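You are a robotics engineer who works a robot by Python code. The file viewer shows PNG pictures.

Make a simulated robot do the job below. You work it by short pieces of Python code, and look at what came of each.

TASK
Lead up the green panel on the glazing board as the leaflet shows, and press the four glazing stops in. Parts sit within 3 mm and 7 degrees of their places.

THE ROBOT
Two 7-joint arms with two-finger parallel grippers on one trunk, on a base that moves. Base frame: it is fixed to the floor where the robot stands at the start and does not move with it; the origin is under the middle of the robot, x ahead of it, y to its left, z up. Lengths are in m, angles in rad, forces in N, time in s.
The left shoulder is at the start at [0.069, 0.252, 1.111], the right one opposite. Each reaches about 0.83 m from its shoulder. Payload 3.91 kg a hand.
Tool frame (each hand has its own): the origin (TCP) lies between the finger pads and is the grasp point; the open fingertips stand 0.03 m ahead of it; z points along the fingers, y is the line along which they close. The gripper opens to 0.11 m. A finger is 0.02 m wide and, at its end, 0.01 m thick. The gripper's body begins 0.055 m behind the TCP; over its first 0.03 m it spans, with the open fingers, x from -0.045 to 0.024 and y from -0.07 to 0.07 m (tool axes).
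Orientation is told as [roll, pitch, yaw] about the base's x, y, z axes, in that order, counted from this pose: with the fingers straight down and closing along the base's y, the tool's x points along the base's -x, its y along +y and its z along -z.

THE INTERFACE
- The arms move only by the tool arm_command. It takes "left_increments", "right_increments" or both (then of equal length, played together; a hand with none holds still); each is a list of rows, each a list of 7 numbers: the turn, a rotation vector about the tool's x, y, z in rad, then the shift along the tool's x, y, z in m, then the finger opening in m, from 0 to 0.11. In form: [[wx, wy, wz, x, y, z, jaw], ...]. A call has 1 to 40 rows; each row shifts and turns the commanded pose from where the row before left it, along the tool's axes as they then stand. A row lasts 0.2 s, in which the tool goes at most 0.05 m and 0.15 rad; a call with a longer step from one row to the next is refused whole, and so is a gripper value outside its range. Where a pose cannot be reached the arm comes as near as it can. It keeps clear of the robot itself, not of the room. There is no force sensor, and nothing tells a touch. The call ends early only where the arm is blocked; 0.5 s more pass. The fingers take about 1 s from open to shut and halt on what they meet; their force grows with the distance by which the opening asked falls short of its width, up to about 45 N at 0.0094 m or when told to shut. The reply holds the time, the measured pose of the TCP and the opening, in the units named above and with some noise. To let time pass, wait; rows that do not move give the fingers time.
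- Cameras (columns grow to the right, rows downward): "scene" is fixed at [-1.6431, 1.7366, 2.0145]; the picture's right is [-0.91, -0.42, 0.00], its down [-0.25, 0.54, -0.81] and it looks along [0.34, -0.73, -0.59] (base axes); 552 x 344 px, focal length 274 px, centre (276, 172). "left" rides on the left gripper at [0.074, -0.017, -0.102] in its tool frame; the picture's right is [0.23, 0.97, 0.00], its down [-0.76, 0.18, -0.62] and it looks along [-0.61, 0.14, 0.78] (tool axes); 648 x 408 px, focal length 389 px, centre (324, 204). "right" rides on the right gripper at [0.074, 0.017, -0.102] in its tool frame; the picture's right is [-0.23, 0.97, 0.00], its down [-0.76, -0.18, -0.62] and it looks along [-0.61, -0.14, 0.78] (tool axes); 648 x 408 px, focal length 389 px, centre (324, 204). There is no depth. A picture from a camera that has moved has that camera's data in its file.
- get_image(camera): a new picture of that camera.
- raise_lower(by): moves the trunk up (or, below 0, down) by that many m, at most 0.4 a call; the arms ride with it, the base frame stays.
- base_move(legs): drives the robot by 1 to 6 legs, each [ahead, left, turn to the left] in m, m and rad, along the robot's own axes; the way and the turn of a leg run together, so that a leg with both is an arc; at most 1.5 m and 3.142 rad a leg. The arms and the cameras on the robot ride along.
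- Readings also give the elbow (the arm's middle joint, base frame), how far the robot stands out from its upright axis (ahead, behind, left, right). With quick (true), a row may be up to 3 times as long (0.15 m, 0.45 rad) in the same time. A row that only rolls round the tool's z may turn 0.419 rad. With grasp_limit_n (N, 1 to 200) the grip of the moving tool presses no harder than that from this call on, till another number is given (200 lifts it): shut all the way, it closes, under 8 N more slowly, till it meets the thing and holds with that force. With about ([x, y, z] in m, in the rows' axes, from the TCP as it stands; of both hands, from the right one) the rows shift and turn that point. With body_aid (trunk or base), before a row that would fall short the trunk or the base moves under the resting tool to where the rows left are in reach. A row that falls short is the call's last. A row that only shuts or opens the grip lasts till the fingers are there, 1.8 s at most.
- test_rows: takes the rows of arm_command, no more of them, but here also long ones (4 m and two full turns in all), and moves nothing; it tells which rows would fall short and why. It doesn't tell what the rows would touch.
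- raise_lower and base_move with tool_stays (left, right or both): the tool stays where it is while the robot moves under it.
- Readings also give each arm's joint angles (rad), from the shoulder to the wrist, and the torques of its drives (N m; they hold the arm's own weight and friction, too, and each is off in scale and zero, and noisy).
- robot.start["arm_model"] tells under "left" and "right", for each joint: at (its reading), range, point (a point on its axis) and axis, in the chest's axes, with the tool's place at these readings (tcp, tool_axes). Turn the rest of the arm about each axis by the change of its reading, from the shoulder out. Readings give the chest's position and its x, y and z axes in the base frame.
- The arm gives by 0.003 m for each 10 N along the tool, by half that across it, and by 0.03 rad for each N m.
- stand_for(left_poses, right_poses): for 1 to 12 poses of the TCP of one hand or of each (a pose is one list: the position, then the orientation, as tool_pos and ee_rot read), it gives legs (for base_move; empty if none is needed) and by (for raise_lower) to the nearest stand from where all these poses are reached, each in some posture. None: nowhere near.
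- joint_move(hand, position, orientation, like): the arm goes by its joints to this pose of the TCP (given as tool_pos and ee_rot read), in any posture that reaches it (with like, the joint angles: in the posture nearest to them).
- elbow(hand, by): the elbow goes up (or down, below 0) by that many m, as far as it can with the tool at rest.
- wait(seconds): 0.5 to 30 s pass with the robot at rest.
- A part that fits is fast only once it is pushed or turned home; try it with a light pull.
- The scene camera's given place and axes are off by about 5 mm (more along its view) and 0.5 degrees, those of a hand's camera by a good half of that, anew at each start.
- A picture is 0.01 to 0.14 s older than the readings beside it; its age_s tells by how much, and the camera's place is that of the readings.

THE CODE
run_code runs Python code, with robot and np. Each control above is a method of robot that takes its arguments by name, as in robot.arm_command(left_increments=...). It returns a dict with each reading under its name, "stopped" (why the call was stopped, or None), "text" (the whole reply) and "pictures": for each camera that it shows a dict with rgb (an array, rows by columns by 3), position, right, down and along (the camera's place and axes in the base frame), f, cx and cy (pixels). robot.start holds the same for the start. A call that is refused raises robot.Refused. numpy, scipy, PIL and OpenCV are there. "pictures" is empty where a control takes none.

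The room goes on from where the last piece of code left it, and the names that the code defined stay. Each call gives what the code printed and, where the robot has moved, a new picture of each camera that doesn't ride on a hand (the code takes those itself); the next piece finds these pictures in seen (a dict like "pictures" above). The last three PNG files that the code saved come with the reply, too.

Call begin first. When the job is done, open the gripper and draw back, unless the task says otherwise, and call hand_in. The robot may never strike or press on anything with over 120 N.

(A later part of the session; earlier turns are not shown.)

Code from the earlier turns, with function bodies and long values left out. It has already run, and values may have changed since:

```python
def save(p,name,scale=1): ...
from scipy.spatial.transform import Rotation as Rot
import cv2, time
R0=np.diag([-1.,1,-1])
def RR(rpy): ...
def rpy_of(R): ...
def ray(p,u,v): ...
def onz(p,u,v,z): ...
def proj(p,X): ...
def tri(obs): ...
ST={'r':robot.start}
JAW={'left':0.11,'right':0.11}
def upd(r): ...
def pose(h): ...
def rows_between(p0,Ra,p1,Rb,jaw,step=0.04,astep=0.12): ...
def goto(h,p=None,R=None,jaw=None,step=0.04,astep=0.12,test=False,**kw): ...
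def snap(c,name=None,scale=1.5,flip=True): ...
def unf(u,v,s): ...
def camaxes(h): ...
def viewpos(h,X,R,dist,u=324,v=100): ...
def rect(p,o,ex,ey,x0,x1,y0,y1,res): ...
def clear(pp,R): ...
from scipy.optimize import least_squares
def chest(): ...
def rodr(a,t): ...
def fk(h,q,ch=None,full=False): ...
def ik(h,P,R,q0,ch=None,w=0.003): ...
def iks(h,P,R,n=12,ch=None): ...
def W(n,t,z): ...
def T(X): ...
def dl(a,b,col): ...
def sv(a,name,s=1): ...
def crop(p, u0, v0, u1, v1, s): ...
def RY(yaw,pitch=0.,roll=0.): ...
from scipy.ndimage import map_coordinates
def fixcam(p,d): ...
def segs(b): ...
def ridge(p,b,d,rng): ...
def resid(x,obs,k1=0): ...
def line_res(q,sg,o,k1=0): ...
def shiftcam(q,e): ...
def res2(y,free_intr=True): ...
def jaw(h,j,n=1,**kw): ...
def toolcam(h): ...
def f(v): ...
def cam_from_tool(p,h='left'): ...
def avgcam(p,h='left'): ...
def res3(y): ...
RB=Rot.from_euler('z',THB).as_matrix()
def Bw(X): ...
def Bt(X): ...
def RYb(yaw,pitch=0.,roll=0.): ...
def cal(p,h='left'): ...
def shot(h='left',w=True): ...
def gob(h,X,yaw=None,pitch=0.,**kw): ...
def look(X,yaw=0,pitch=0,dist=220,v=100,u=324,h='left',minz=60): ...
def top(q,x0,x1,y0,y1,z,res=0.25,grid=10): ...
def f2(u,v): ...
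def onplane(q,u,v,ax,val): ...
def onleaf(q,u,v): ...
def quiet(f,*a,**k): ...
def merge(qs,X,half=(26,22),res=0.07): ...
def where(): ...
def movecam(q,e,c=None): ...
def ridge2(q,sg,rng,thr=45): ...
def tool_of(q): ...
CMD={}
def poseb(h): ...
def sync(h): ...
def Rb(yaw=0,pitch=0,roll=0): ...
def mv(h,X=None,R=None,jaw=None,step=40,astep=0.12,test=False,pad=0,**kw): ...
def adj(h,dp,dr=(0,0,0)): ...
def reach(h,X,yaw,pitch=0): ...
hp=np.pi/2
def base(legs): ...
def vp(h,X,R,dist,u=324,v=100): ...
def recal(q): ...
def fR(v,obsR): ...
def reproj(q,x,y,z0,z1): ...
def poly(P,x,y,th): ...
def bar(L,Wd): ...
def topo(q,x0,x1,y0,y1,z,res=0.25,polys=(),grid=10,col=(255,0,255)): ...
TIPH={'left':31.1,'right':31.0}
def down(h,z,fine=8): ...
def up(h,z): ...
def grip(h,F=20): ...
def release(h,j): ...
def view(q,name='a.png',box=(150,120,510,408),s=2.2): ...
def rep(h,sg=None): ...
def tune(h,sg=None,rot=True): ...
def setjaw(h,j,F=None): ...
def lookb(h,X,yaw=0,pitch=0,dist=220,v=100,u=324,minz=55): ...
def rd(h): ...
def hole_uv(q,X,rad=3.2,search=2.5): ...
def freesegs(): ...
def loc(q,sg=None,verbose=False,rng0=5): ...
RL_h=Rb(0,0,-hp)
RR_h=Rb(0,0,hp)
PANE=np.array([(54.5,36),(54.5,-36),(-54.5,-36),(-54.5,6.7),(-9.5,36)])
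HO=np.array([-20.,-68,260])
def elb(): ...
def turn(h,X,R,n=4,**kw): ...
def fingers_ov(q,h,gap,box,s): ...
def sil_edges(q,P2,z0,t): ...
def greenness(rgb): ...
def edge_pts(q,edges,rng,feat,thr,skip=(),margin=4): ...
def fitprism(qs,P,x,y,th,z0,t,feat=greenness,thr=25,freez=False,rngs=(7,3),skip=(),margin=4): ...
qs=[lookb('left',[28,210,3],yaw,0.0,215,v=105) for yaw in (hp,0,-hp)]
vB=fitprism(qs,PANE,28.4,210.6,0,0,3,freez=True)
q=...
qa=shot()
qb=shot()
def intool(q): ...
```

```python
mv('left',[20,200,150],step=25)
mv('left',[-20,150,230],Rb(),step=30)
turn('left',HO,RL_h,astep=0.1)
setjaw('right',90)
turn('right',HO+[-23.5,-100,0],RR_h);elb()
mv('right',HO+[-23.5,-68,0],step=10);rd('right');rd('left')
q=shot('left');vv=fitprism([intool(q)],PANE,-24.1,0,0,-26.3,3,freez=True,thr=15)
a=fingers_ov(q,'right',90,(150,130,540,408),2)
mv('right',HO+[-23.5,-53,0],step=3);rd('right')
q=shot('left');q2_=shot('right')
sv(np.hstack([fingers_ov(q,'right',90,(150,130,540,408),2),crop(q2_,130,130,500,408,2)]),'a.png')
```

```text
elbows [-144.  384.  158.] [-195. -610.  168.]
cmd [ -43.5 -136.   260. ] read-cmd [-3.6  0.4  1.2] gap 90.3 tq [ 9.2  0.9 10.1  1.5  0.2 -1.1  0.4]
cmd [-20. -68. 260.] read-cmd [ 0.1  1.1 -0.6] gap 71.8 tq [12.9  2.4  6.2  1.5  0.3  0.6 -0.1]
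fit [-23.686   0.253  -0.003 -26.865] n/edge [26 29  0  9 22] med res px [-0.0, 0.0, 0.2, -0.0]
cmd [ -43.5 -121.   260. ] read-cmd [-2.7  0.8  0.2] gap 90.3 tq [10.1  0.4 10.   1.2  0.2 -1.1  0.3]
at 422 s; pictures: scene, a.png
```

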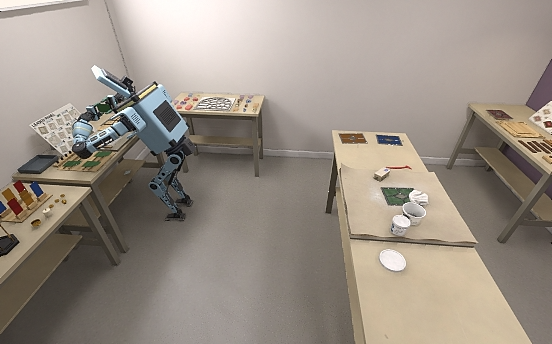

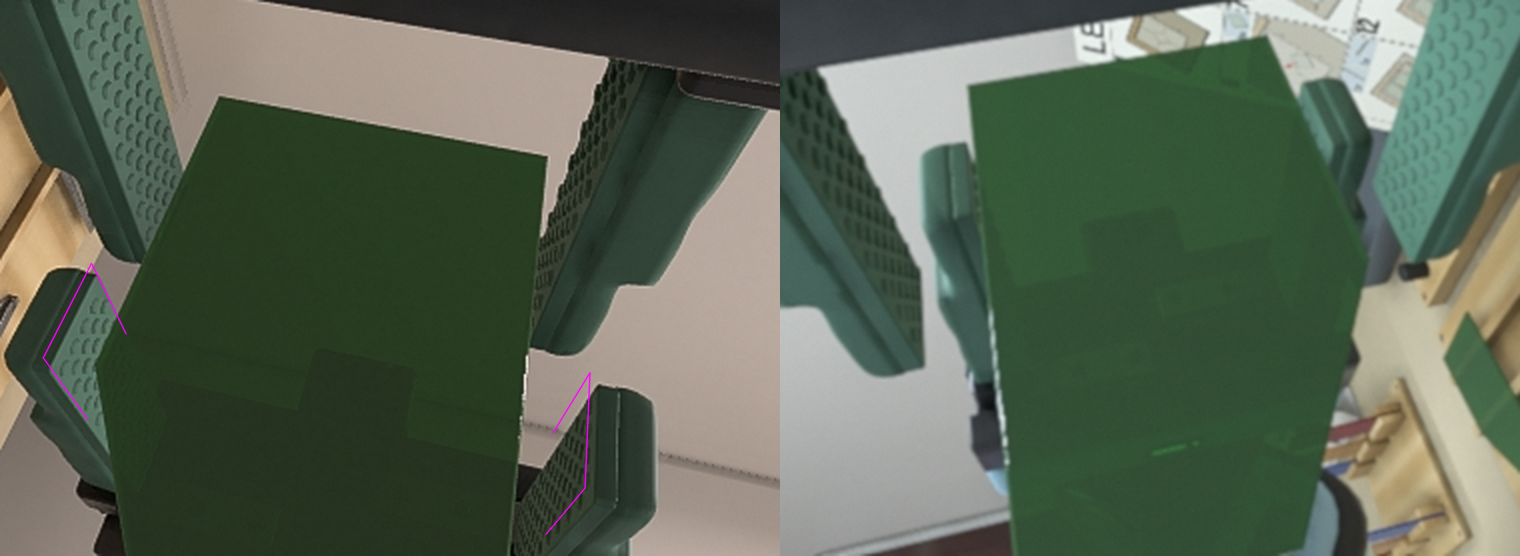

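```python
PANEM=(PANE*[1,-1])[::-1]
def rfeat(rgb): return -rgb.astype(float)[...,0]
vr=fitprism([intool(q2_)],PANEM,2,0,0,-29.7,3,freez=True,thr=15,rngs=(10,4,3))
# right fingertip corners seen in the left camera
obs_=[(1,-1,150+95/2,130+272/2),(-1,-1,150+597/2,130+384/2)]
ql=intool(q)
for sg,sx,a,b in obs_: print(onplane(ql,*unf(a,b,1),2,-23).round(1))
```

```text
fit [  2.83   -2.57    0.005 -33.316] n/edge [18  0 33 26 15] med res px [0.1, -0.0, 0.0, -0.1]
[-17.   43.5 -23. ]
[-17.2 -47.7 -23. ]
at 422 s; pictures: none, as the robot has not moved
```

```python
mv('right',CMD['right'][0]+[2.3,2.0,-2.3],step=2);rd('right')
q=shot('left');q2_=shot('right')
vr=fitprism([intool(q2_)],PANEM,0.5,0,0,-31.3,3,freez=True,thr=15,rngs=(6,3))
vl=fitprism([intool(q)],PANE,-24,0,0,-26.5,3,freez=True,thr=15,rngs=(6,3))
sv(np.hstack([crop(q,160,235,240,335,5),crop(q,420,295,500,395,5)]),'a.png')
```

```text
cmd [ -41.2 -119.   257.7] read-cmd [-3.1  0.8  0.5] gap 90.3 tq [ 9.4  0.6  9.7  1.2  0.2 -1.2  0.4]
fit [  0.772  -0.442   0.006 -30.93 ] n/edge [17  0 25 26 15] med res px [0.1, 0.0, 0.0, -0.1]
fit [-23.668   0.246  -0.003 -26.88 ] n/edge [26 29  0  6 22] med res px [-0.0, -0.0, 0.1, -0.0]
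at 423 s; pictures: scene, a.png
```

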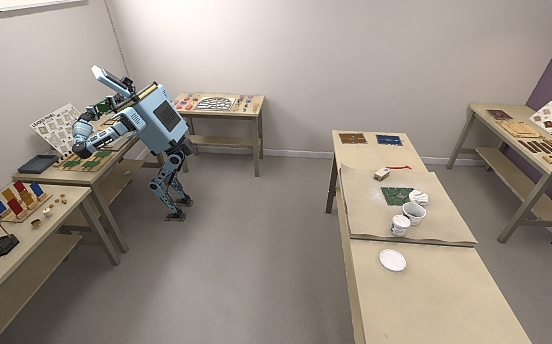

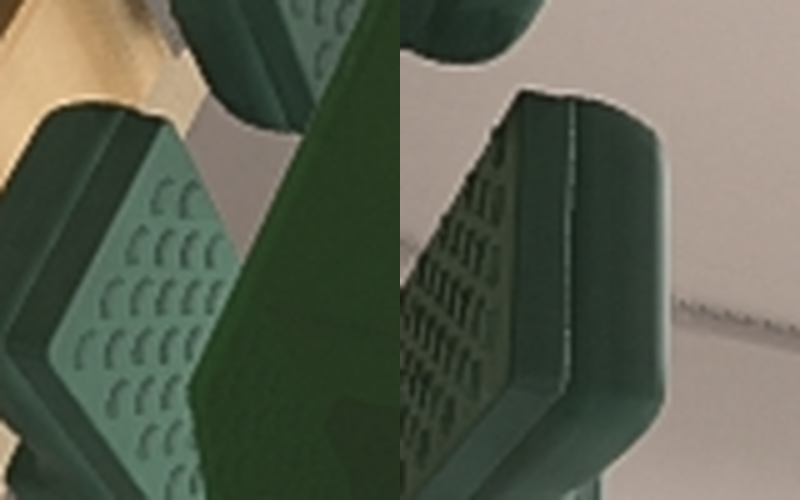

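```python
ql=intool(q);gp=q2_['gap']*1000
oc=[(9.6,1,193,258.6),(-9.6,1,169.6,306.6),(9.6,-1,444.4,313),(-9.6,-1,442,372)]
s=least_squares(lambda v:np.concatenate([proj(ql,[v[0]+dx,v[1]+sg*(gp/2+0.87),v[2]])-unf(a,b,1) for dx,sg,a,b in oc]),[-24,0,-22]);print(s.x,s.fun.round(1))
```

```text
[-24.4967  -0.0713 -22.3204] [-0.5 -0.2  0.5  0.5 -0.1 -0.8  0.   0.5]
at 423 s; pictures: none, as the robot has not moved
```

```python
g=grip('right',15);rd('right');rd('left')
assert 70<g<74
setjaw('left',90)
mv('left',HO+[0,15,0],step=4);mv('left',HO+[0,70,0],step=20)
q2_=shot('right');vr=fitprism([intool(q2_)],PANEM,0.5,0,0,-31,3,freez=True,thr=15,rngs=(6,3))
turn('left',[-40,250,220],Rb())
turn('right',[-20,-140,180],Rb(),astep=0.1)
q2_=shot('right');vr=fitprism([intool(q2_)],PANEM,0.5,0,0,-31,3,freez=True,thr=15,rngs=(6,3))
rd('right');elb()
view(q2_,box=(130,130,520,408),s=1.8)
```

```text
gap 72.0
cmd [ -41.2 -119.   257.7] read-cmd [-2.9  0.7  0.5] gap 72.0 tq [ 9.8  0.1 10.1  0.7  0.2 -1.1  0.3]
cmd [-20. -68. 260.] read-cmd [ 0.1  1.2 -0.6] gap 71.8 tq [12.7  2.4  6.   1.2  0.3  0.7 -0. ]
fit [  0.554  -0.216   0.006 -30.918] n/edge [19  0 33 26 20] med res px [-0.0, 0.1, 0.0, 0.0]
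fit [  0.039   0.057   0.002 -30.393] n/edge [19  0 28 26 17] med res px [0.0, -0.0, -0.1, -0.1]
cmd [ -20. -140.  180.] read-cmd [-3.4  0.3  0.5] gap 72.0 tq [11.4  0.4 10.1 -3.4  0.  -0.2  0.3]
elbows [-226.  455.  268.] [ -81. -444.  377.]
at 440 s; pictures: scene, a.png
```

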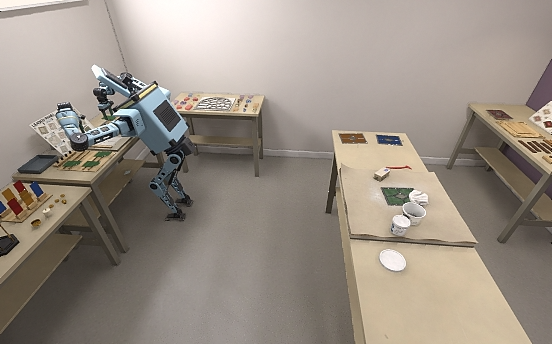

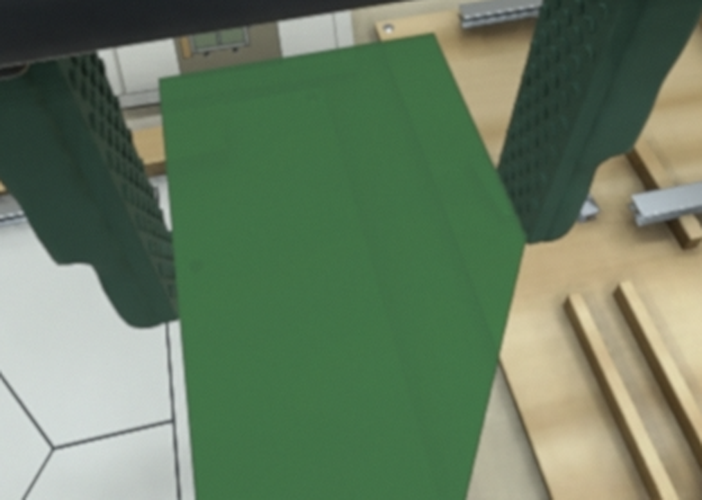

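```python
adj('right',[-2.6,0.3,0.4])
mv('right',[44,16.5,80],Rb(),step=30)
down('right',42);tune('right',rot=False)
mv('right',[46,16.5,34],step=3);tune('right',rot=False)
mv('right',[46,16.5,31.6],step=2);q=rep('right')
mv('right',[52,16.5,31.6],step=2);q=rep('right')
mv('right',[55.5,16.5,31.6],step=1);q=rep('right')
view(q,box=(130,130,520,408),s=1.8)
```

```text
cmd [44.  16.5 42. ] n 63 tcp [44.29 15.95 42.25] drot [ 1.8 -3.6  2.1] gap 72.0 tq [13.4  0.  10.  -1.9 -0.1 -0.   0.4]
cmd [46.  16.5 34. ] n 63 tcp [45.64 17.08 34.05] drot [ 2.5 -3.1  2.2] gap 72.0 tq [13.4 -0.2 10.2 -2.   0.  -0.   0.4]
cmd [46.  16.5 31.6] n 62 tcp [46.83 16.1  32.13] drot [ 2.7 -3.3  2. ] gap 72.0 tq [13.5 -0.8  9.6 -2.  -0.  -0.1  0.4]
cmd [52.  16.5 31.6] n 61 tcp [51.9  16.47 31.62] drot [ 1.8 -2.4  1.8] gap 72.0 tq [13.7  0.1  9.8 -2.4 -0.  -0.   0.4]
cmd [55.5 16.5 31.6] n 61 tcp [55.52 16.71 31.06] drot [ 1.1 -3.3  2. ] gap 72.0 tq [13.8 -0.1 10.  -1.7 -0.  -0.1  0.3]
at 450 s; pictures: scene, a.png
```

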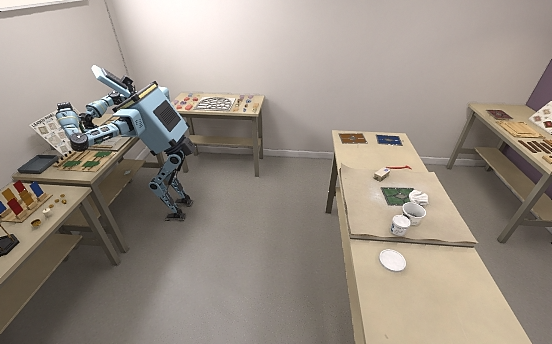

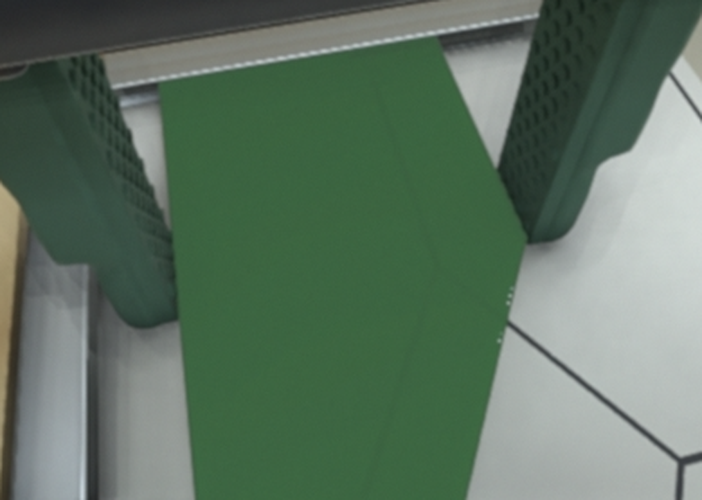

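```python
mv('right',[55.5,16.5,31.9],step=1)
setjaw('right',77)
up('right',90)
mv('right',[-40,-300,150],step=40)
FREE=[1,2,4,5,6,9,10]
q=lookb('left',[55,16,1],0,0.1,215,v=105);q=loc(q,verbose=True)
v1=fitprism([q],PANEM,55.5,16.5,0,0.7,3,skip=(3,))
print(PANEM)
sv(topo(q,-10,125,-40,90,3.5,0.25,[poly(PANEM,*v1[:3])]),'a.png')
```

```text
loc n 28 1 corr [-0.57 -0.2  -0.93] [ 0.7  0.3 -1.3] tcp [52.38 13.61 95.03] rpy [-0.002   0.1031  0.0012]
fit [56.413 16.923  0.003  0.7  ] n/edge [18  9 39  0 23] med res px [-0.0, 0.1, 0.2, 0.3]
[[ -9.5 -36. ]
 [-54.5  -6.7]
 [-54.5  36. ]
 [ 54.5  36. ]
 [ 54.5 -36. ]]
at 458 s; pictures: scene, a.png
```

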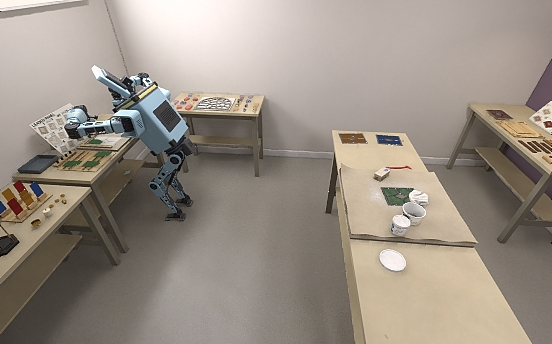

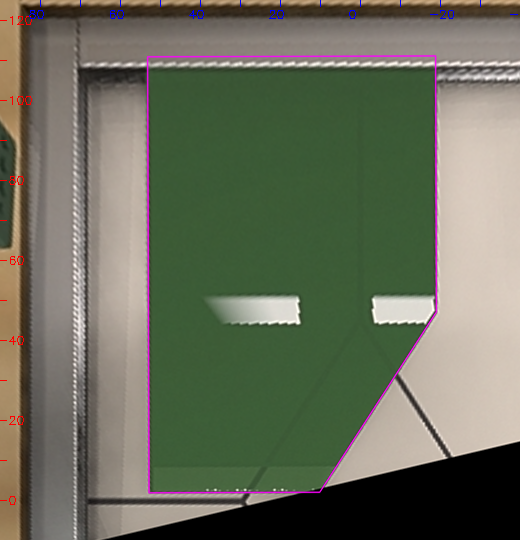

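```python
def jac(h):
    qj=np.array(ST['r'][h+'_joint angles']);J=[]
    def tip(qq): p,R=fk(h,qq);return p+R[:,2]*0.028
    p0=tip(qj)
    for i in range(7):
        d=qj.copy();d[i]+=1e-4;J.append((tip(d)-p0)/1e-4@RB)
    return np.array(J)
def tq(h,n=2):
    a=[np.array(ST['r'][h+'_joint torques'])]
    for i in range(n-1): a.append(np.array(upd(robot.wait(seconds=0.5))[h+'_joint torques']))
    return np.mean(a,0)
def force(h,t0):
    "force the fingertip exerts, board frame"
    w=np.array([1/0.8,1/0.8,1/0.6,1/0.6,1/0.08,1/0.08,1/0.08]);J=jac(h)
    return np.linalg.lstsq(J*w[:,None],(tq(h)-t0)*w,rcond=None)[0]
def push(h,C,ang,start,jw=0,near=True,over=1.5,zt=0.6,safe=18,steps=(3,1.5,0),dotune=True,fmax=9,half=10.,yaw=None):
    "C: final place of the contact face; ang: push direction"
    d=np.array([np.cos(ang),np.sin(ang),0]);C=np.array([C[0],C[1],TIPH[h]+zt])-half*d
    if yaw is None:
        yaw=ang+(np.pi if near else 0)
        lo=-1.9 if h=='left' else -4.0
        yaw=(yaw-lo)%(2*np.pi)+lo
    S=C-start*d
    p=CMD[h][0]
    if p[2]<TIPH[h]+safe: up(h,TIPH[h]+safe)
    if abs(JAW[h]*1000-jw)>0.5: setjaw(h,jw)
    mv(h,[S[0],S[1],max(TIPH[h]+safe,min(CMD[h][0][2],70))],Rb(yaw))
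    mv(h,[S[0],S[1],TIPH[h]+10],step=15)
    if dotune: tune(h,rot=False)
    mv(h,S,step=3);t0=tq(h)
    out=[]
    for s in [x for x in steps if x<start]+[-over/2,-over]:
        mv(h,C-s*d,step=2 if s>0 else 1);F=force(h,t0);out.append((-s,round(float(F@d),1),round(float((poseb(h)[0]-C)@d),1)))
        if F@d>fmax: break
    print('push (cmd,F,read):',out)
    q=rep(h)
    mv(h,CMD[h][0]-4*d,step=2);up(h,TIPH[h]+safe)
    return q
q=push('left',(66,1.5),hp,26,jw=16,steps=(15,6,3,1.5,0))
setjaw('left',110)
q=lookb('left',[50,25,1],0,0.1,215,v=115);q=loc(q,verbose=True)
v1=fitprism([q],PANEM,56,37.5,0,1.3,3,skip=(2,3))
sv(topo(q,-10,125,-20,90,4.3,0.25,[poly(PANEM,*v1[:3])]),'a.png')
```

```text
cmd [ 66.  -34.5  41.1] n 75 tcp [ 66.34 -34.38  39.69] drot [-2.8 -0.4  3.8] gap 15.7 tq [17.3  0.5  6.1  0.3 -0.  -0.2  0. ]
push (cmd,F,read): [(-15, 0.2, -14.1), (-6, 0.2, -5.8), (-3, 0.2, -2.8), (-1.5, 0.1, -1.0), (0, 0.2, -0.9), (0.75, 0.3, 0.8), (1.5, 0.1, 0.1)]
cmd [66.  -7.  31.7] n 107 tcp [66.15 -7.96 32.44] drot [-2.6  0.7  3. ] gap 15.7 tq [17.1 -0.2  5.9  0.8  0.  -0.2 -0. ]
loc n 31 1 corr [-0.16 -0.78 -0.34] [-0.2  0.2 -0.5] tcp [41.65 21.22 94.04] rpy [-0.0022  0.0978  0.0015]
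fit [53.383 35.758 -0.012  1.3  ] n/edge [19 14  0  0 23] med res px [-0.4, 0.2, 0.3]
at 488 s; pictures: scene, a.png
```

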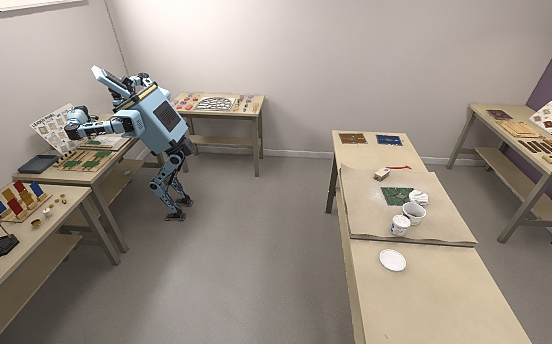

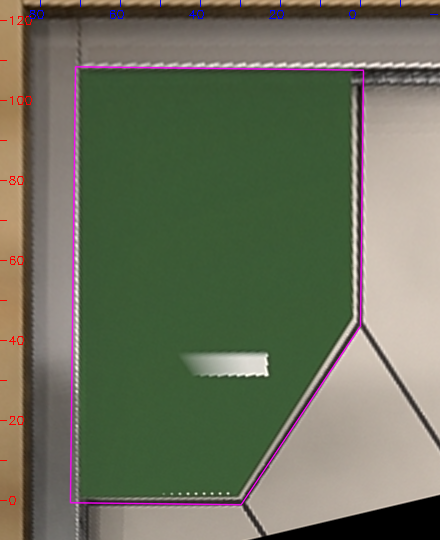

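```python
def gfeat(rgb):
    a=rgb.astype(float);return a[...,1]-(a[...,0]+a[...,2])/2
v1=fitprism([q],PANEM,56,37.8,0,1.3,3,skip=(2,3),feat=gfeat,thr=10,rngs=(4,2))
mv('left',[-60,250,170],Rb())
mv('right',[-20,-280,130],Rb());setjaw('right',100)
qa=lookb('right',[80,-255,-5],0,0.15,185,v=105);qb=lookb('right',[80,-255,-5],-np.pi,0.15,185,v=105)
# outlines: pointed end towards +x, local origin at the middle
def spoke(L,a): return np.array([(L/2,0),(L/2-a,-4.5),(-L/2,-4.5),(-L/2,4.5),(L/2-a,4.5)])
SPS=spoke(38,2.4);SPL=spoke(59,1.35)
sv(np.hstack([topo(x,45,118,-290,-222,-4.8,0.125,[poly(SPS,79.5,-239.5,np.pi+0.1),poly(SPL,82.5,-274.5,0.03)]) for x in (qa,qb)]),'a.png')
```

```text
fit [55.685 37.995  0.005  1.3  ] n/edge [19 14  0  0 23] med res px [-0.1, 0.0, 0.1]
at 500 s; pictures: scene, a.png
```

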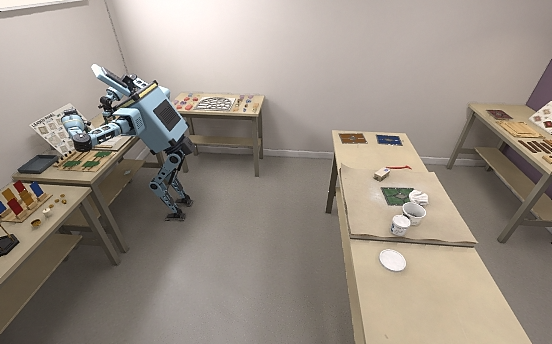

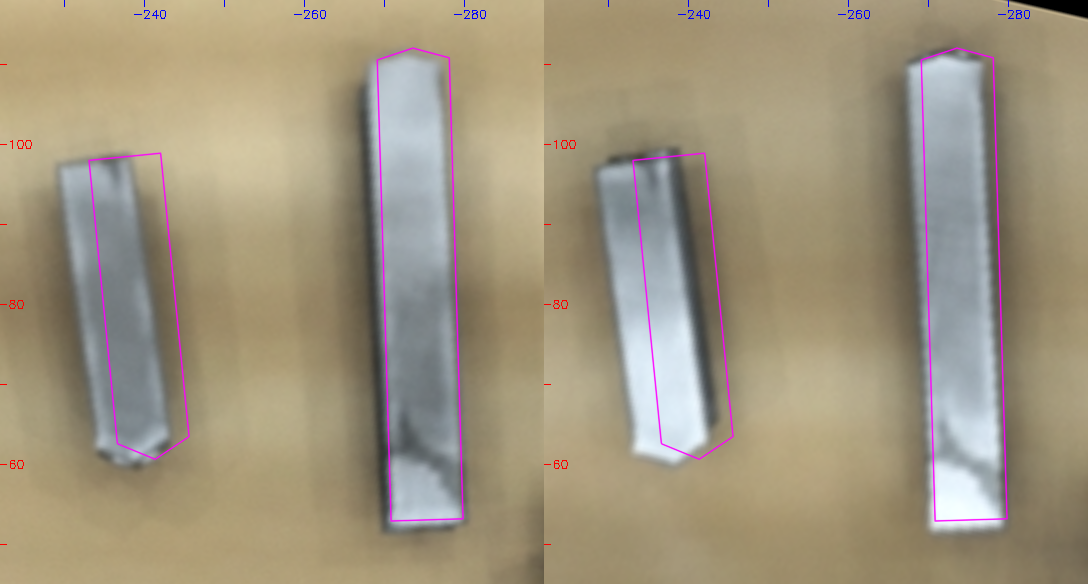

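```python
def pick(h,x,y,yaw,zb,op=22,F=15,prot=0.0,safe=60):
    p=CMD[h][0]
    if p[2]<safe: up(h,safe)
    mv(h,[x,y,max(safe,min(CMD[h][0][2],90))],Rb(yaw));setjaw(h,op)
    mv(h,[x,y,zb+TIPH[h]+14],step=15)
    q=shot(h);e1=tool_of(q)[0]-CMD[h][0]
    mv(h,[x,y,zb+TIPH[h]+9],step=5)
    q=shot(h);e=(e1+tool_of(q)[0]-CMD[h][0])/2;print('offset',e.round(1));adj(h,0.7*e)
    mv(h,[x,y,zb+TIPH[h]-prot],step=3);qa=shot(h);print('at',tool_of(qa)[0].round(1))
    g=grip(h,F);up(h,safe+10);qb=shot(h);print('gap',round(qb['gap']*1000,1))
    return qa,qb
qa,qb=pick('right',79.1,-235.7,-np.pi+0.119,-12.4,prot=0.0)
sv(np.hstack([topo(intool(qb),-30,30,-20,20,-23.5,0.12,[poly(SPS,0,0,0)]),crop(qb,230,158,430,408,2)]),'a.png')
```

```text
offset [ 0.8 -0.3 -0.2]
at [  79.1 -236.9   19.4]
gap 8.8
gap 8.8
at 513 s; pictures: scene, a.png
```

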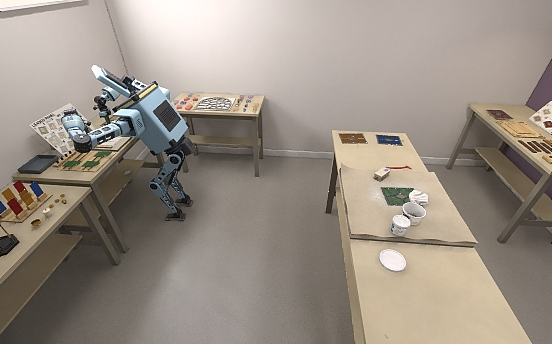

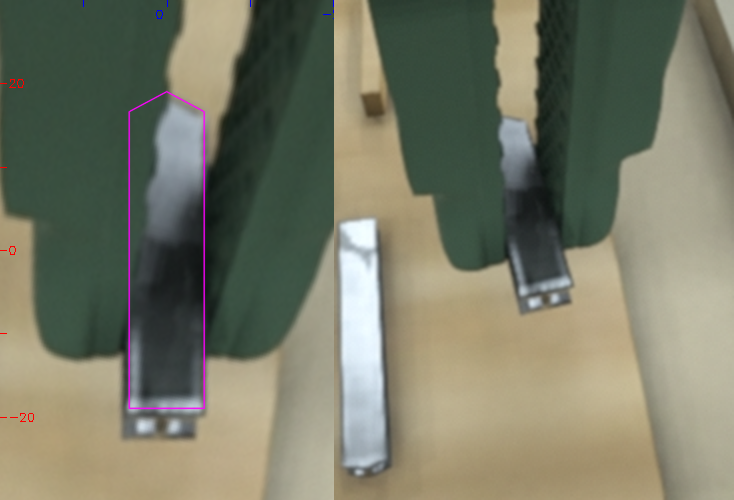

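```python
FREE=[1,2,4,5,6,9,10]
def lay(h,x,y,yaw,pre=(0,0),z=0.3,op=15,safe=60,via=None):
    mv(h,[x+pre[0],y+pre[1],max(safe,min(CMD[h][0][2],80))],Rb(yaw),step=35)
    mv(h,[x+pre[0],y+pre[1],TIPH[h]+13],step=15);tune(h,rot=False)
    mv(h,[x+pre[0],y+pre[1],TIPH[h]+z+2],step=4);tune(h,rot=False)
    mv(h,[x,y,TIPH[h]+z+0.5],step=1.5)
    mv(h,[x,y,TIPH[h]+z],step=1);q=rep(h)
    if op:
        setjaw(h,op);up(h,safe-10)
    return q
mv('right',[20,-150,90],Rb(-hp))
q=lay('right',-19,48.9,-hp,pre=(0,-2))
mv('right',[-40,20,90],Rb(0));setjaw('right',80)
q=loc(shot('right'),verbose=True)
sv(topo(q,-40,20,15,85,7.5,0.15,[poly(SPS,-19,49.4,-hp)]),'a.png')
```

```text
cmd [-19.   46.9  44. ] n 71 tcp [-19.5   46.4   43.22] drot [ 1.5 -3.8  1.3] gap 8.8 tq [12.4  1.2 10.4 -2.5 -0.  -0.1  0.4]
cmd [-19.   46.9  33.3] n 67 tcp [-18.5   47.28  33.5 ] drot [ 1.6 -4.7  0.7] gap 8.8 tq [12.2  0.4 10.9 -2.1 -0.  -0.   0.4]
cmd [-19.   48.9  31.3] n 63 tcp [-19.47  48.71  31.21] drot [ 2.1 -4.9  0.7] gap 8.8 tq [12.4  0.8 10.1 -2.2 -0.  -0.   0.4]
loc n 105 1 corr [-0.05 -0.41 -0.25] [-0.1  0.7  1.1] tcp [-40.17  19.47  90.6 ] rpy [ 0.0049 -0.0006  0.0001]
at 530 s; pictures: scene, a.png
```

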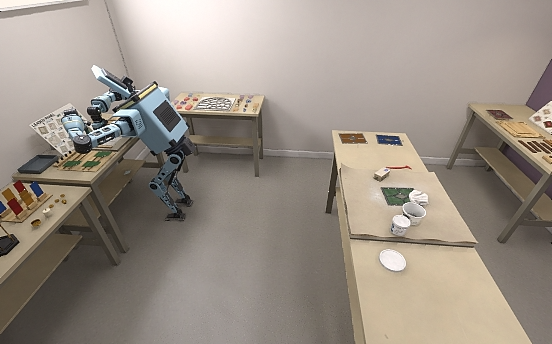

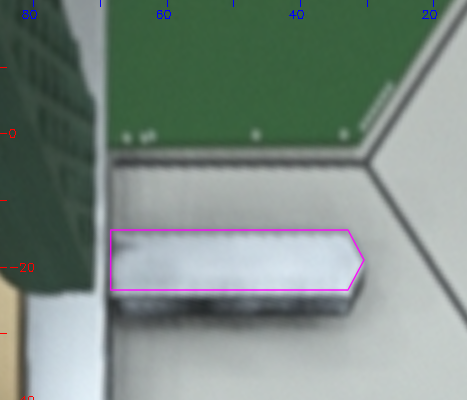

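```python
def push(h,C,ang,start,jw=0,near=True,zt=0.6,safe=18,steps=(4,),fmax=5,half=10.,yaw=None,over=0.,lift=True):
    "C: final place of the contact face; ang: push direction"
    d=np.array([np.cos(ang),np.sin(ang),0]);C=np.array([C[0],C[1],TIPH[h]+zt])-half*d
    if yaw is None:
        yaw=ang+(np.pi if near else 0)
        lo=-2.9 if h=='left' else -4.0
        yaw=(yaw-lo)%(2*np.pi)+lo
        if h=='left' and yaw>2.2: yaw-=2*np.pi
    S=C-start*d
    if CMD[h][0][2]<TIPH[h]+safe: up(h,TIPH[h]+safe)
    if abs(JAW[h]*1000-jw)>0.5: setjaw(h,jw)
    mv(h,[S[0],S[1],max(TIPH[h]+safe,min(CMD[h][0][2],70))],Rb(yaw))
    def tn():
        q=loc(shot(h));e=q['tcp']-CMD[h][0];return q,e
    mv(h,[S[0],S[1],TIPH[h]+11],step=15);q,e=tn();adj(h,e*(0.8 if q['n']>20 else 0.5))
    mv(h,S+[0,0,1.5],step=3);q,e=tn();adj(h,e*(0.6 if q['n']>20 else 0.4))
    if e[2]>2: raise RuntimeError('held up %s'%e)
    mv(h,S,step=1.5);t0=tq(h);out=[]
    for s in [x for x in steps if x<start]+[1.5,0.6]:
        mv(h,C-s*d,step=2 if s>2 else 1);F=force(h,t0)@d;q,e=tn();out.append((-s,round(float(F),1),round(float((q['tcp']-C)@d),1),round(float(q['tcp'][2]-TIPH[h]),1)))
        if F>fmax: break
    else:
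        for i in range(4):
            rem=over-(q['tcp']-C)@d
            if rem<0.2 or F>fmax: break
            mv(h,CMD[h][0]+d*min(rem,1.0)*0.9,step=1);F=force(h,t0)@d;q,e=tn();out.append((round(float((CMD[h][0]-C)@d),1),round(float(F),1),round(float((q['tcp']-C)@d),1),round(float(q['tcp'][2]-TIPH[h]),1)))
    print('push n',q['n'],'(cmd,F,pos,z):',out)
    mv(h,CMD[h][0]-3*d,step=2)
    if lift: up(h,TIPH[h]+safe)
    return q
q=push('right',(-4.5,49.4),0,23,jw=4,near=False,steps=(8,4))
mv('right',[-20,20,85],Rb(0));setjaw('right',90)
q=loc(shot('right'),verbose=True)
sv(topo(q,-25,25,15,85,7.5,0.15,[poly(SPS,0,49.5,-hp)]),'a.png')
```

```text
push n 94 (cmd,F,pos,z): [(-8, 0.0, -7.8, 0.9), (-4, -0.1, -4.1, 0.9), (-1.5, -0.1, -1.5, 0.1), (-0.6, 0.0, -0.6, -0.0), (-0.1, -0.0, -0.5, 0.0), (0.4, 0.0, 0.5, -0.1)]
loc n 95 1 corr [-0.06 -0.07 -0.08] [0.1 0.4 0.7] tcp [-20.37  21.27  85.44] rpy [ 0.0046 -0.0006 -0.    ]
at 556 s; pictures: scene, a.png
```

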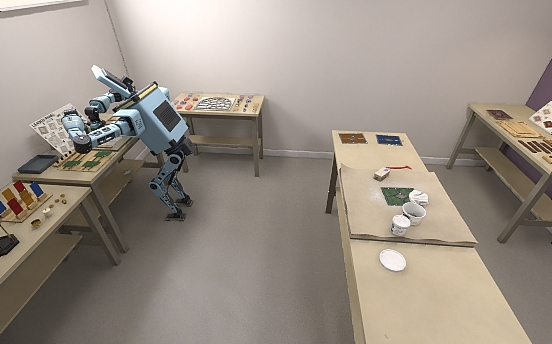

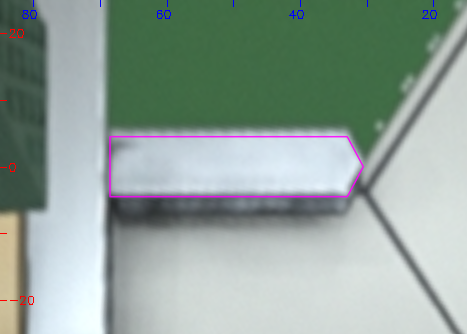

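```python
mv('right',[20,-150,90],Rb(-hp))
qa,qb=pick('right',81.6,-273.6,-np.pi+0.042,-12.4,op=20)
sv(topo(intool(qb),-38,38,-20,20,-23.5,0.15,[poly(SPL,0,0,np.pi)]),'a.png')
```

```text
offset [ 0.4  1.8 -0.1]
at [  82.3 -274.1   18.7]
gap 8.6
gap 8.6
at 576 s; pictures: scene, a.png
```

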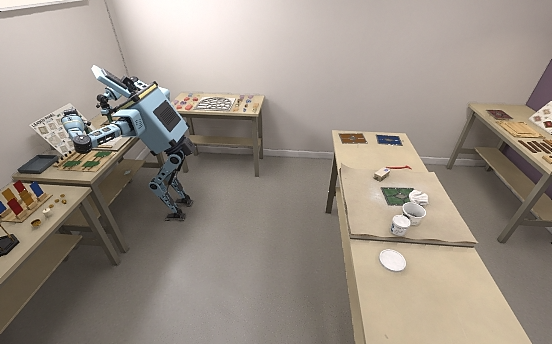

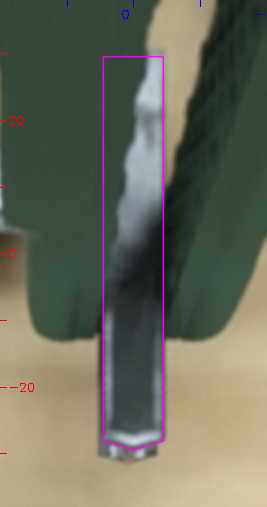

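```python
import inspect
def push(h,C,ang,start,jw=0,near=True,zt=0.7,safe=18,steps=(4,),fmax=4,half=10.,yaw=None,over=0.,lift=True,tol=0.5):
    "C: final place of the contact face; ang: push direction"
    d=np.array([np.cos(ang),np.sin(ang),0]);C=np.array([C[0],C[1],TIPH[h]+zt])-half*d
    if yaw is None:
        yaw=ang+(np.pi if near else 0)
        lo=-2.9 if h=='left' else -4.0
        yaw=(yaw-lo)%(2*np.pi)+lo
        if h=='left' and yaw>2.2: yaw-=2*np.pi
    S=C-start*d
    if CMD[h][0][2]<TIPH[h]+safe: up(h,TIPH[h]+safe)
    if abs(JAW[h]*1000-jw)>0.5: setjaw(h,jw)
    mv(h,[S[0],S[1],max(TIPH[h]+safe,min(CMD[h][0][2],70))],Rb(yaw))
    def tn():
        q=loc(shot(h));e=q['tcp']-CMD[h][0];return q,e
    mv(h,[S[0],S[1],TIPH[h]+11],step=15);q,e=tn();adj(h,e*(0.8 if q['n']>20 else 0.5))
    mv(h,S+[0,0,1.5],step=3);q,e=tn()
    if e[2]>2: raise RuntimeError('held up %s'%e)
    adj(h,e*(0.6 if q['n']>20 else 0.4))
    mv(h,S,step=1.5);t0=tq(h);out=[]
    for s in [x for x in steps if x<start]+[1.5,0.5-over]:
        mv(h,C-s*d,step=2 if s>2 else 1);F=force(h,t0)@d;q,e=tn();out.append((-s,round(float(F),1),round(float((q['tcp']-C)@d),1),round(float(q['tcp'][2]-TIPH[h]),1)))
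        if F>fmax: break
    else:
        for i in range(4):
            rem=over-(q['tcp']-C)@d
            if rem<tol or F>fmax: break
            mv(h,CMD[h][0]+d*min(rem,1.0)*0.7,step=1);F=force(h,t0)@d;q,e=tn();out.append((round(float((CMD[h][0]-C)@d),1),round(float(F),1),round(float((q['tcp']-C)@d),1),round(float(q['tcp'][2]-TIPH[h]),1)))
    print('push n',q['n'],'(cmd,F,pos,z):',out)
    mv(h,CMD[h][0]-3*d,step=2)
    if lift: up(h,TIPH[h]+safe)
    return q
mv('right',[30,-150,90],Rb(-hp))
q=lay('right',75.2,-19,0,pre=(-2.5,0))
q=push('right',(76,-4.5),hp,23,jw=14,near=True,steps=(8,4))
mv('right',[30,0,95],Rb(0));setjaw('right',100)
q=loc(shot('right'),verbose=True)
sv(topo(q,-10,120,-25,80,7.5,0.2,[poly(SPS,0,49.5,-hp),poly(SPL,76,0,np.pi)]),'a.png')
```

```text
cmd [ 72.7 -19.   44. ] n 43 tcp [ 72.45 -18.93  43.76] drot [-1.3 -0.8  2.6] gap 8.3 tq [13.6 -0.8  9.9 -1.2  0.   0.   0.4]
cmd [ 72.7 -19.   33.3] n 43 tcp [ 73.63 -18.92  33.63] drot [-0.2 -0.7  2.3] gap 8.3 tq [14.2 -0.8 10.2 -0.3  0.  -0.   0.4]
cmd [ 75.2 -19.   31.3] n 43 tcp [ 75.71 -18.8   32.27] drot [-1.4 -0.9  1.6] gap 8.3 tq [12.8 -0.9  9.1 -0.9  0.  -0.   0.3]
push n 104 (cmd,F,pos,z): [(-8, -0.2, -7.5, 0.2), (-4, -0.1, -4.0, 0.3), (-1.5, -0.4, -1.3, 0.4), (-0.5, -0.0, -0.2, 0.5)]
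loc n 69 0 corr [-0.49 -0.27 -0.03] [-0.3  0.8  1.3] tcp [29.74 -0.47 94.04] rpy [ 0.003  -0.0019  0.0055]
at 612 s; pictures: scene, a.png
```

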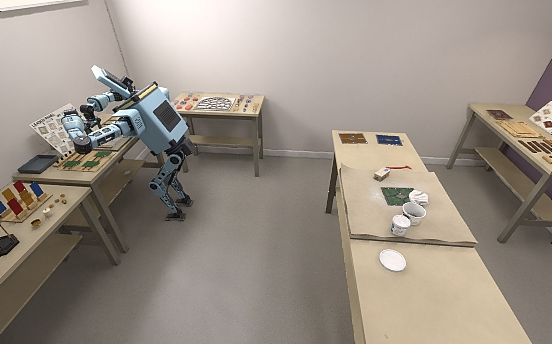

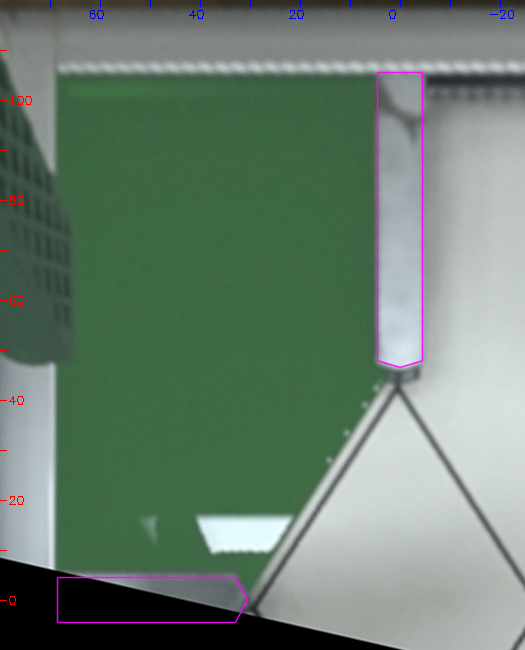

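```python
DL=np.array([(26.85,0),(25.5,-4.5),(-24.4,-4.5),(-26.85,0),(-23.9,4.5),(19.95,4.5)]);DLM=(DL*[1,-1])[::-1]
mv('right',[20,-300,110],Rb(0))
q=lookb('right',[78,-451,-5],0,0.2,185,v=105)
a=topo(q,45,110,-468,-435,-4.9,0.15,[poly(DL,77.7,-451.2,0.052)])
qa,qb=pick('right',58.7,-452.2,0.052,-12.4,op=22)
b=topo(intool(qb),-15,50,-20,20,-23.5,0.15,[poly(DL,19,0,0)])
sv(np.hstack([a,b]),'a.png')
```

```text
offset [ 1.   1.6 -0.6]
at [  59.4 -452.4   18.6]
gap 9.0
gap 9.0
at 631 s; pictures: scene, a.png
```

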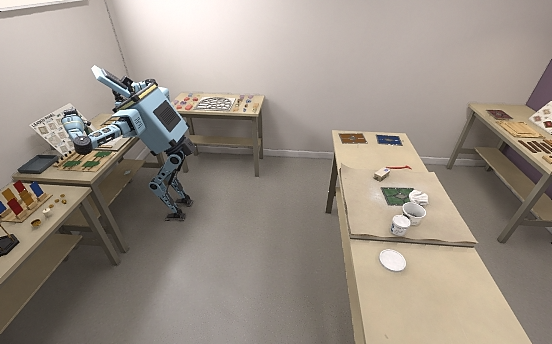

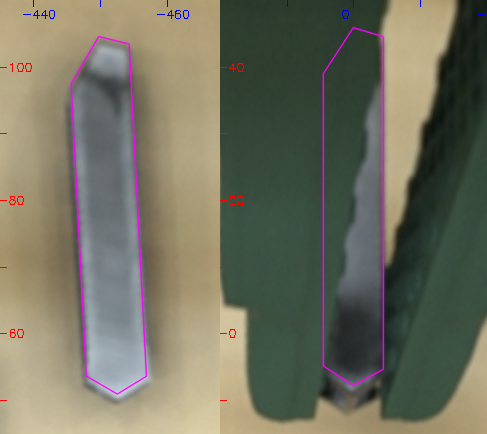

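```python
def avgtune(h,n=3,amp=(0,4,0)):
    X,R=CMD[h];E=[]
    for i in range(n):
        mv(h,X+np.array(amp)*(n-1-i),R,step=5);q=shot(h);p,Rr=tool_of(q);E.append(np.r_[p-CMD[h][0],Rot.from_matrix(Rr@R.T).as_rotvec()*1000])
    E=np.mean(E,0);print(h,'avg offset',E.round(1));adj(h,E[:3],E[3:]);mv(h,X,R)
def prism_ov(q,P2,z0,z1,p,R,box,s,im=None):
    "P2 in the z-up tool frame of the pose p,R"
    im=crop(q,*box,s).copy() if im is None else im
    for z in (z0,z1):
        P=(np.c_[P2,np.full(len(P2),z)]@R0)@R.T+p;u=(np.array([648,408])-proj(q,P)-box[:2])*s
        cv2.polylines(im,[np.round((u-.5)*16).astype(np.int32)],True,(255,255,0),1,cv2.LINE_AA,4)
    return im
HR=HO+[-24,-54.3,0]
def to_handover():
    mv('right',[-10,-300,230],Rb(),step=35);mv('left',[-20,170,230],Rb(),step=35)
    turn('right',HR,RR_h);setjaw('left',34);turn('left',HO+[0,30,0],RL_h);elb()
    avgtune('right',amp=(0,-5,0));avgtune('left',amp=(0,5,0))
    mv('left',HO,step=4)
    q=shot('left');box=(260,170,420,370)
    return q,prism_ov(q,poly(DL,19,0,0),-31,-31,*CMD['right'],box,4,fingers_ov(q,'right',9,box,4))
q,a=to_handover();sv(a,'a.png')
```

```text
elbows [-168.  406.  168.] [-160. -588.  180.]
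right avg offset [-0.7 -0.9 -0.7 -1.8 -2.2 -1.4]
left avg offset [0.2 0.  0.4 1.2 3.4 6.9]
at 661 s; pictures: scene, a.png
```

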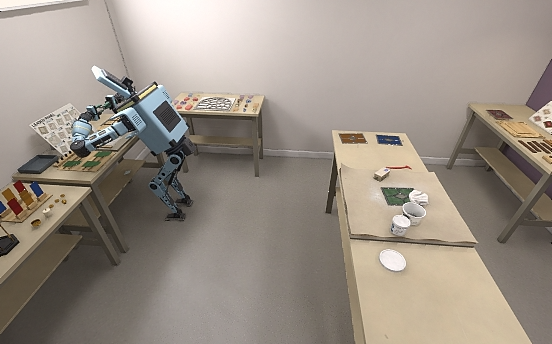

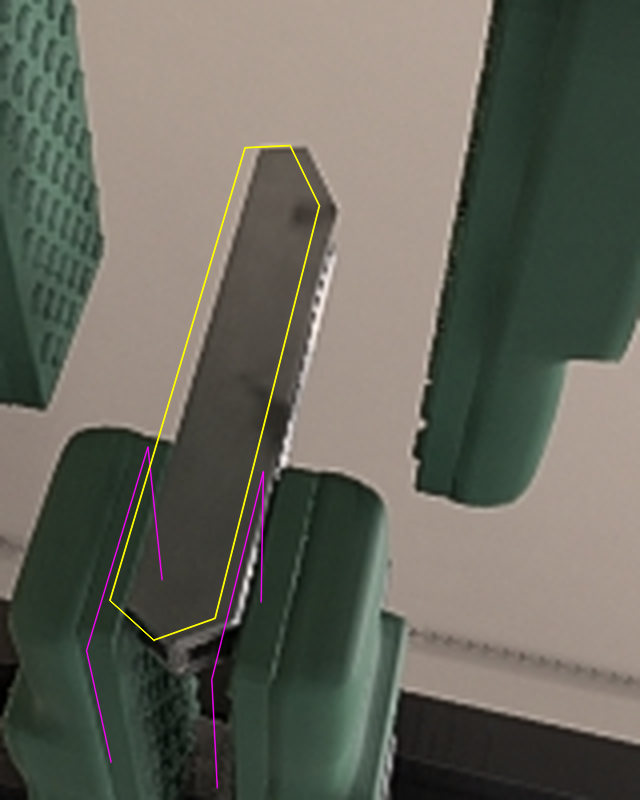

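```python
mv('left',HO+[0,0,1.5],step=1.5)
g=grip('left',15);rd('left');rd('right');assert 7.5<g<10.5
setjaw('right',26)
mv('right',HR+[0,-15,0],step=4);mv('right',HR+[0,-70,0],step=20)
turn('right',[-40,-380,220],Rb());turn('left',[-20,20,160],Rb(),astep=0.1)
q=shot('left');print(q['gap'])
sv(np.hstack([topo(intool(q),-40,30,-20,20,-23.6,0.14,[poly(DLM,-5,0,0)]),crop(q,250,158,410,408,2)]),'a.png')
```

```text
gap 8.8
cmd [-20.  -68.  261.5] read-cmd [-1.4 -0.5 -0.2] gap 8.8 tq [13.6  2.   6.2  0.7  0.4  0.7 -0.1]
cmd [ -44.  -122.3  260. ] read-cmd [-0.3  0.2  1. ] gap 8.6 tq [ 9.4  0.5  9.4  1.1  0.1 -0.8  0.4]
0.0088
at 679 s; pictures: scene, a.png
```

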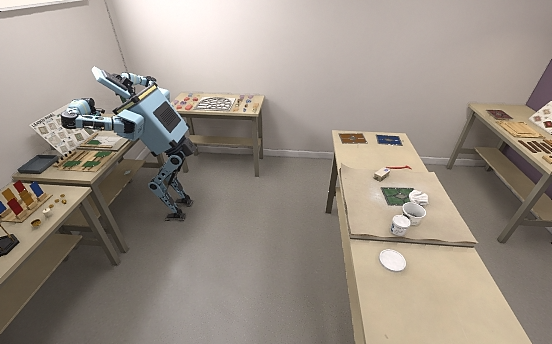

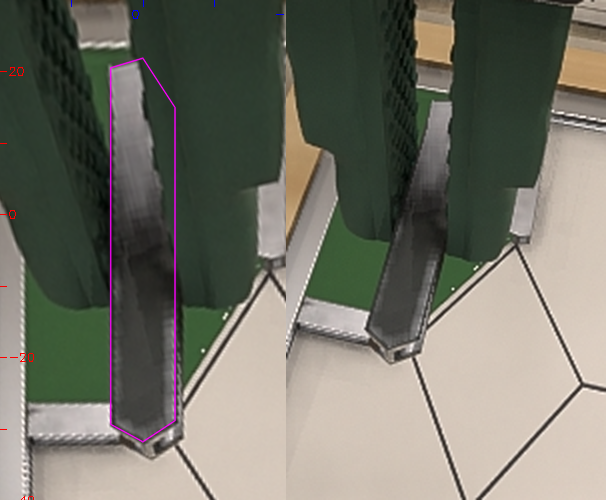

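```python
aD=np.arctan2(30,46)
def U(a): return np.array([np.cos(a),np.sin(a)])
u=U(-aD);n_=U(-aD-hp);c=np.array([23,15.])+19.5*n_+0.15*u;t=c+5.2*u
q=lay('left',*t,-aD,op=15)
setjaw('left',90)
q=loc(lookb('left',[20,10,5],-aD+hp,0.15,175,v=105),verbose=True)
sv(topo(q,-20,60,-30,50,7.5,0.14,[poly(DLM,*c,-aD),poly(SPS,0,49.5,-hp),poly(SPL,76,0,np.pi)]),'a.png')
```

```text
cmd [16.8 -4.3 44.1] n 79 tcp [16.49 -6.27 43.18] drot [-1.8 -7.8 -2.4] gap 8.8 tq [16.   0.7  6.  -0.4  0.  -0.1 -0. ]
cmd [16.8 -4.3 33.4] n 78 tcp [17.47 -3.97 34.05] drot [-1.9 -7.8 -2.3] gap 8.8 tq [15.1 -0.1  5.7 -0.3 -0.  -0.1 -0. ]
cmd [16.8 -4.3 31.4] n 78 tcp [16.88 -4.85 32.47] drot [-1.4 -7.7 -2. ] gap 8.8 tq [14.7  0.4  5.7 -0.   0.  -0.2 -0. ]
loc n 54 0 corr [-0.55 -0.42  0.32] [-0.4  0.3 -0.9] tcp [26.85 20.77 61.41] rpy [-0.0025  0.1514  0.986 ]
at 692 s; pictures: scene, a.png
```

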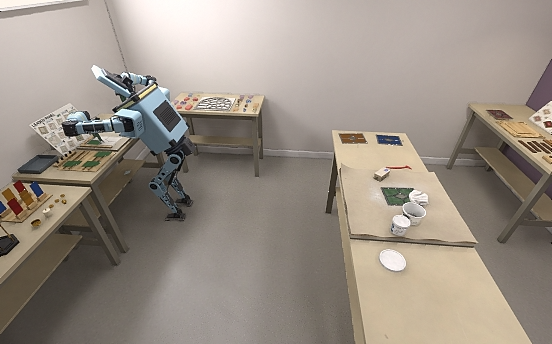

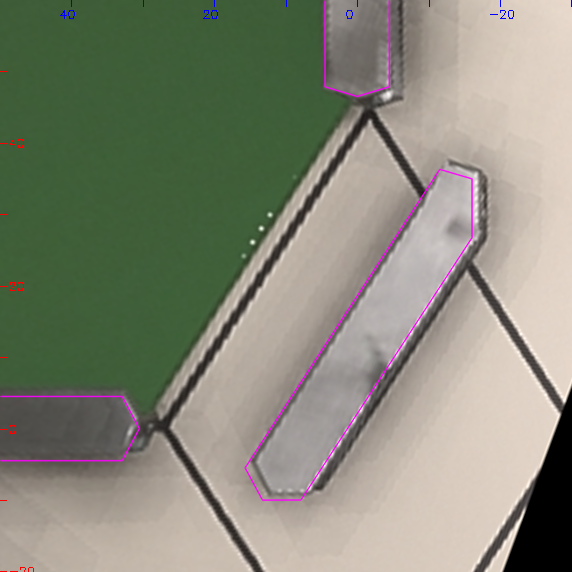

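```python
adj('left',[0,0,0],[-1.5,-6,-2])
ang=-aD+hp
q=push('left',np.array([23,15.])+4.5*n_-1.5*u,ang+0.038,24,jw=8,yaw=ang-np.pi,steps=(8,4))
FREE=[1,2,4,5,6,9,10]
setjaw('left',90)
q=loc(lookb('left',[20,10,5],0,0.15,175,v=105),verbose=True)
sv(topo(q,-20,60,-30,50,7.5,0.14,[poly(DLM,23,15,-aD),poly(SPS,0,49.5,-hp),poly(SPL,76,0,np.pi)]),'a.png')
```

```text
push n 92 (cmd,F,pos,z): [(-8, 0.3, -7.8, 0.3), (-4, -0.0, -3.8, 0.4), (-1.5, -0.2, -2.4, 0.4), (-0.5, -0.0, -0.9, 0.4), (0.2, 0.1, 0.4, 0.4)]
loc n 57 1 corr [-0.19  0.07  0.38] [ 0.2  0.5 -1. ] tcp [32.87 10.8  61.19] rpy [-0.0017  0.1583  0.0006]
at 725 s; pictures: scene, a.png
```

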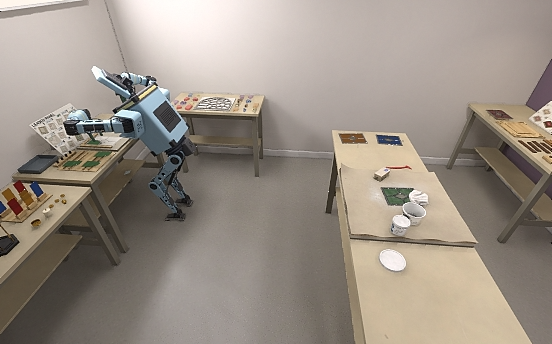

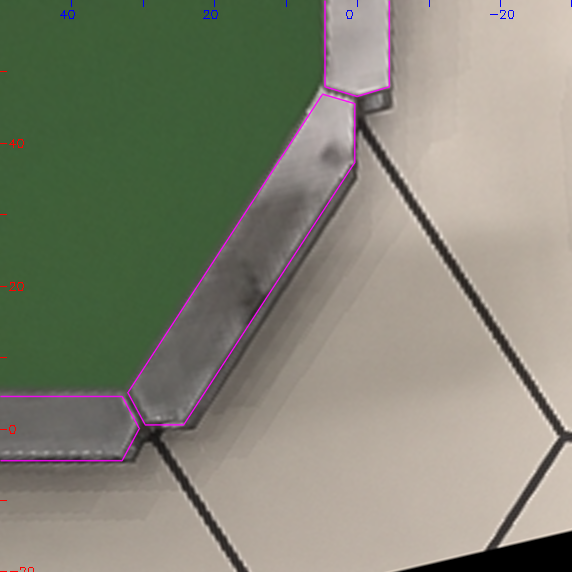

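```python
mv('left',[-60,250,170],Rb())
DP=np.array([(43.25,0),(0,-28.2),(-43.25,0),(0,28.2)])
def bfeat(rgb):
    a=rgb.astype(float);return a[...,2]-a[...,0]
qa=lookb('right',[-34.5,-459,2],-hp,0.15,200,v=105);qb=lookb('right',[-34.5,-459,2],-np.pi-0.3,0.15,200,v=105)
vD=fitprism([qa,qb],DP,-34.5,-459,-hp,0,3,feat=bfeat,thr=8,freez=True)
for q in(qa,qb): fitprism([q],DP,*vD,3,feat=bfeat,thr=8)
sv(np.hstack([topo(q,-70,0,-510,-410,3,0.2,[poly(DP,*vD[:3])]) for q in (qa,qb)]),'a.png')
```

```text
fit [ -34.827 -459.335   -1.585    1.927] n/edge [24 31 36 29] med res px [-2.0, -0.3, -0.4, -1.1]
fit [ -34.416 -459.189   -1.571    1.927] n/edge [15 18 18 11] med res px [-1.1, -0.2, -0.2, -0.9]
fit [ -35.692 -459.381   -1.565    1.927] n/edge [10 13 18 18] med res px [-0.5, -1.4, -0.3, -0.3]
at 734 s; pictures: scene, a.png
```

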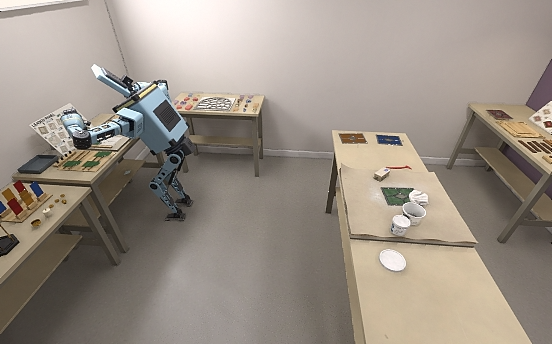

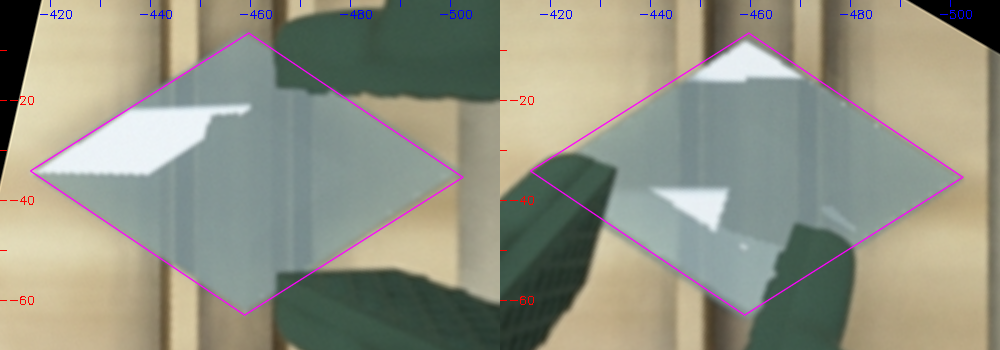

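```python
mv('right',[-35,-459.3,70],Rb(-hp+aD))
qa,qb=pick('right',-35,-459.3,-hp+aD,0,op=62,prot=0.5,safe=45)
vi=fitprism([intool(qb)],DP,0,0,-aD,-31,3,feat=bfeat,thr=8,freez=True)
sv(np.hstack([topo(intool(qb),-45,45,-45,45,-28,0.2,[poly(DP,*vi[:3])]),crop(qb,200,183,460,408,2)]),'a.png')
```

```text
offset [ 1.1 -0.4  0.5]
at [ -33.8 -457.9   30.6]
gap 46.9
gap 46.9
fit [  1.008   0.031  -0.584 -31.905] n/edge [10 18 16 18] med res px [0.1, -0.0, 0.1, -0.1]
at 748 s; pictures: scene, a.png
```

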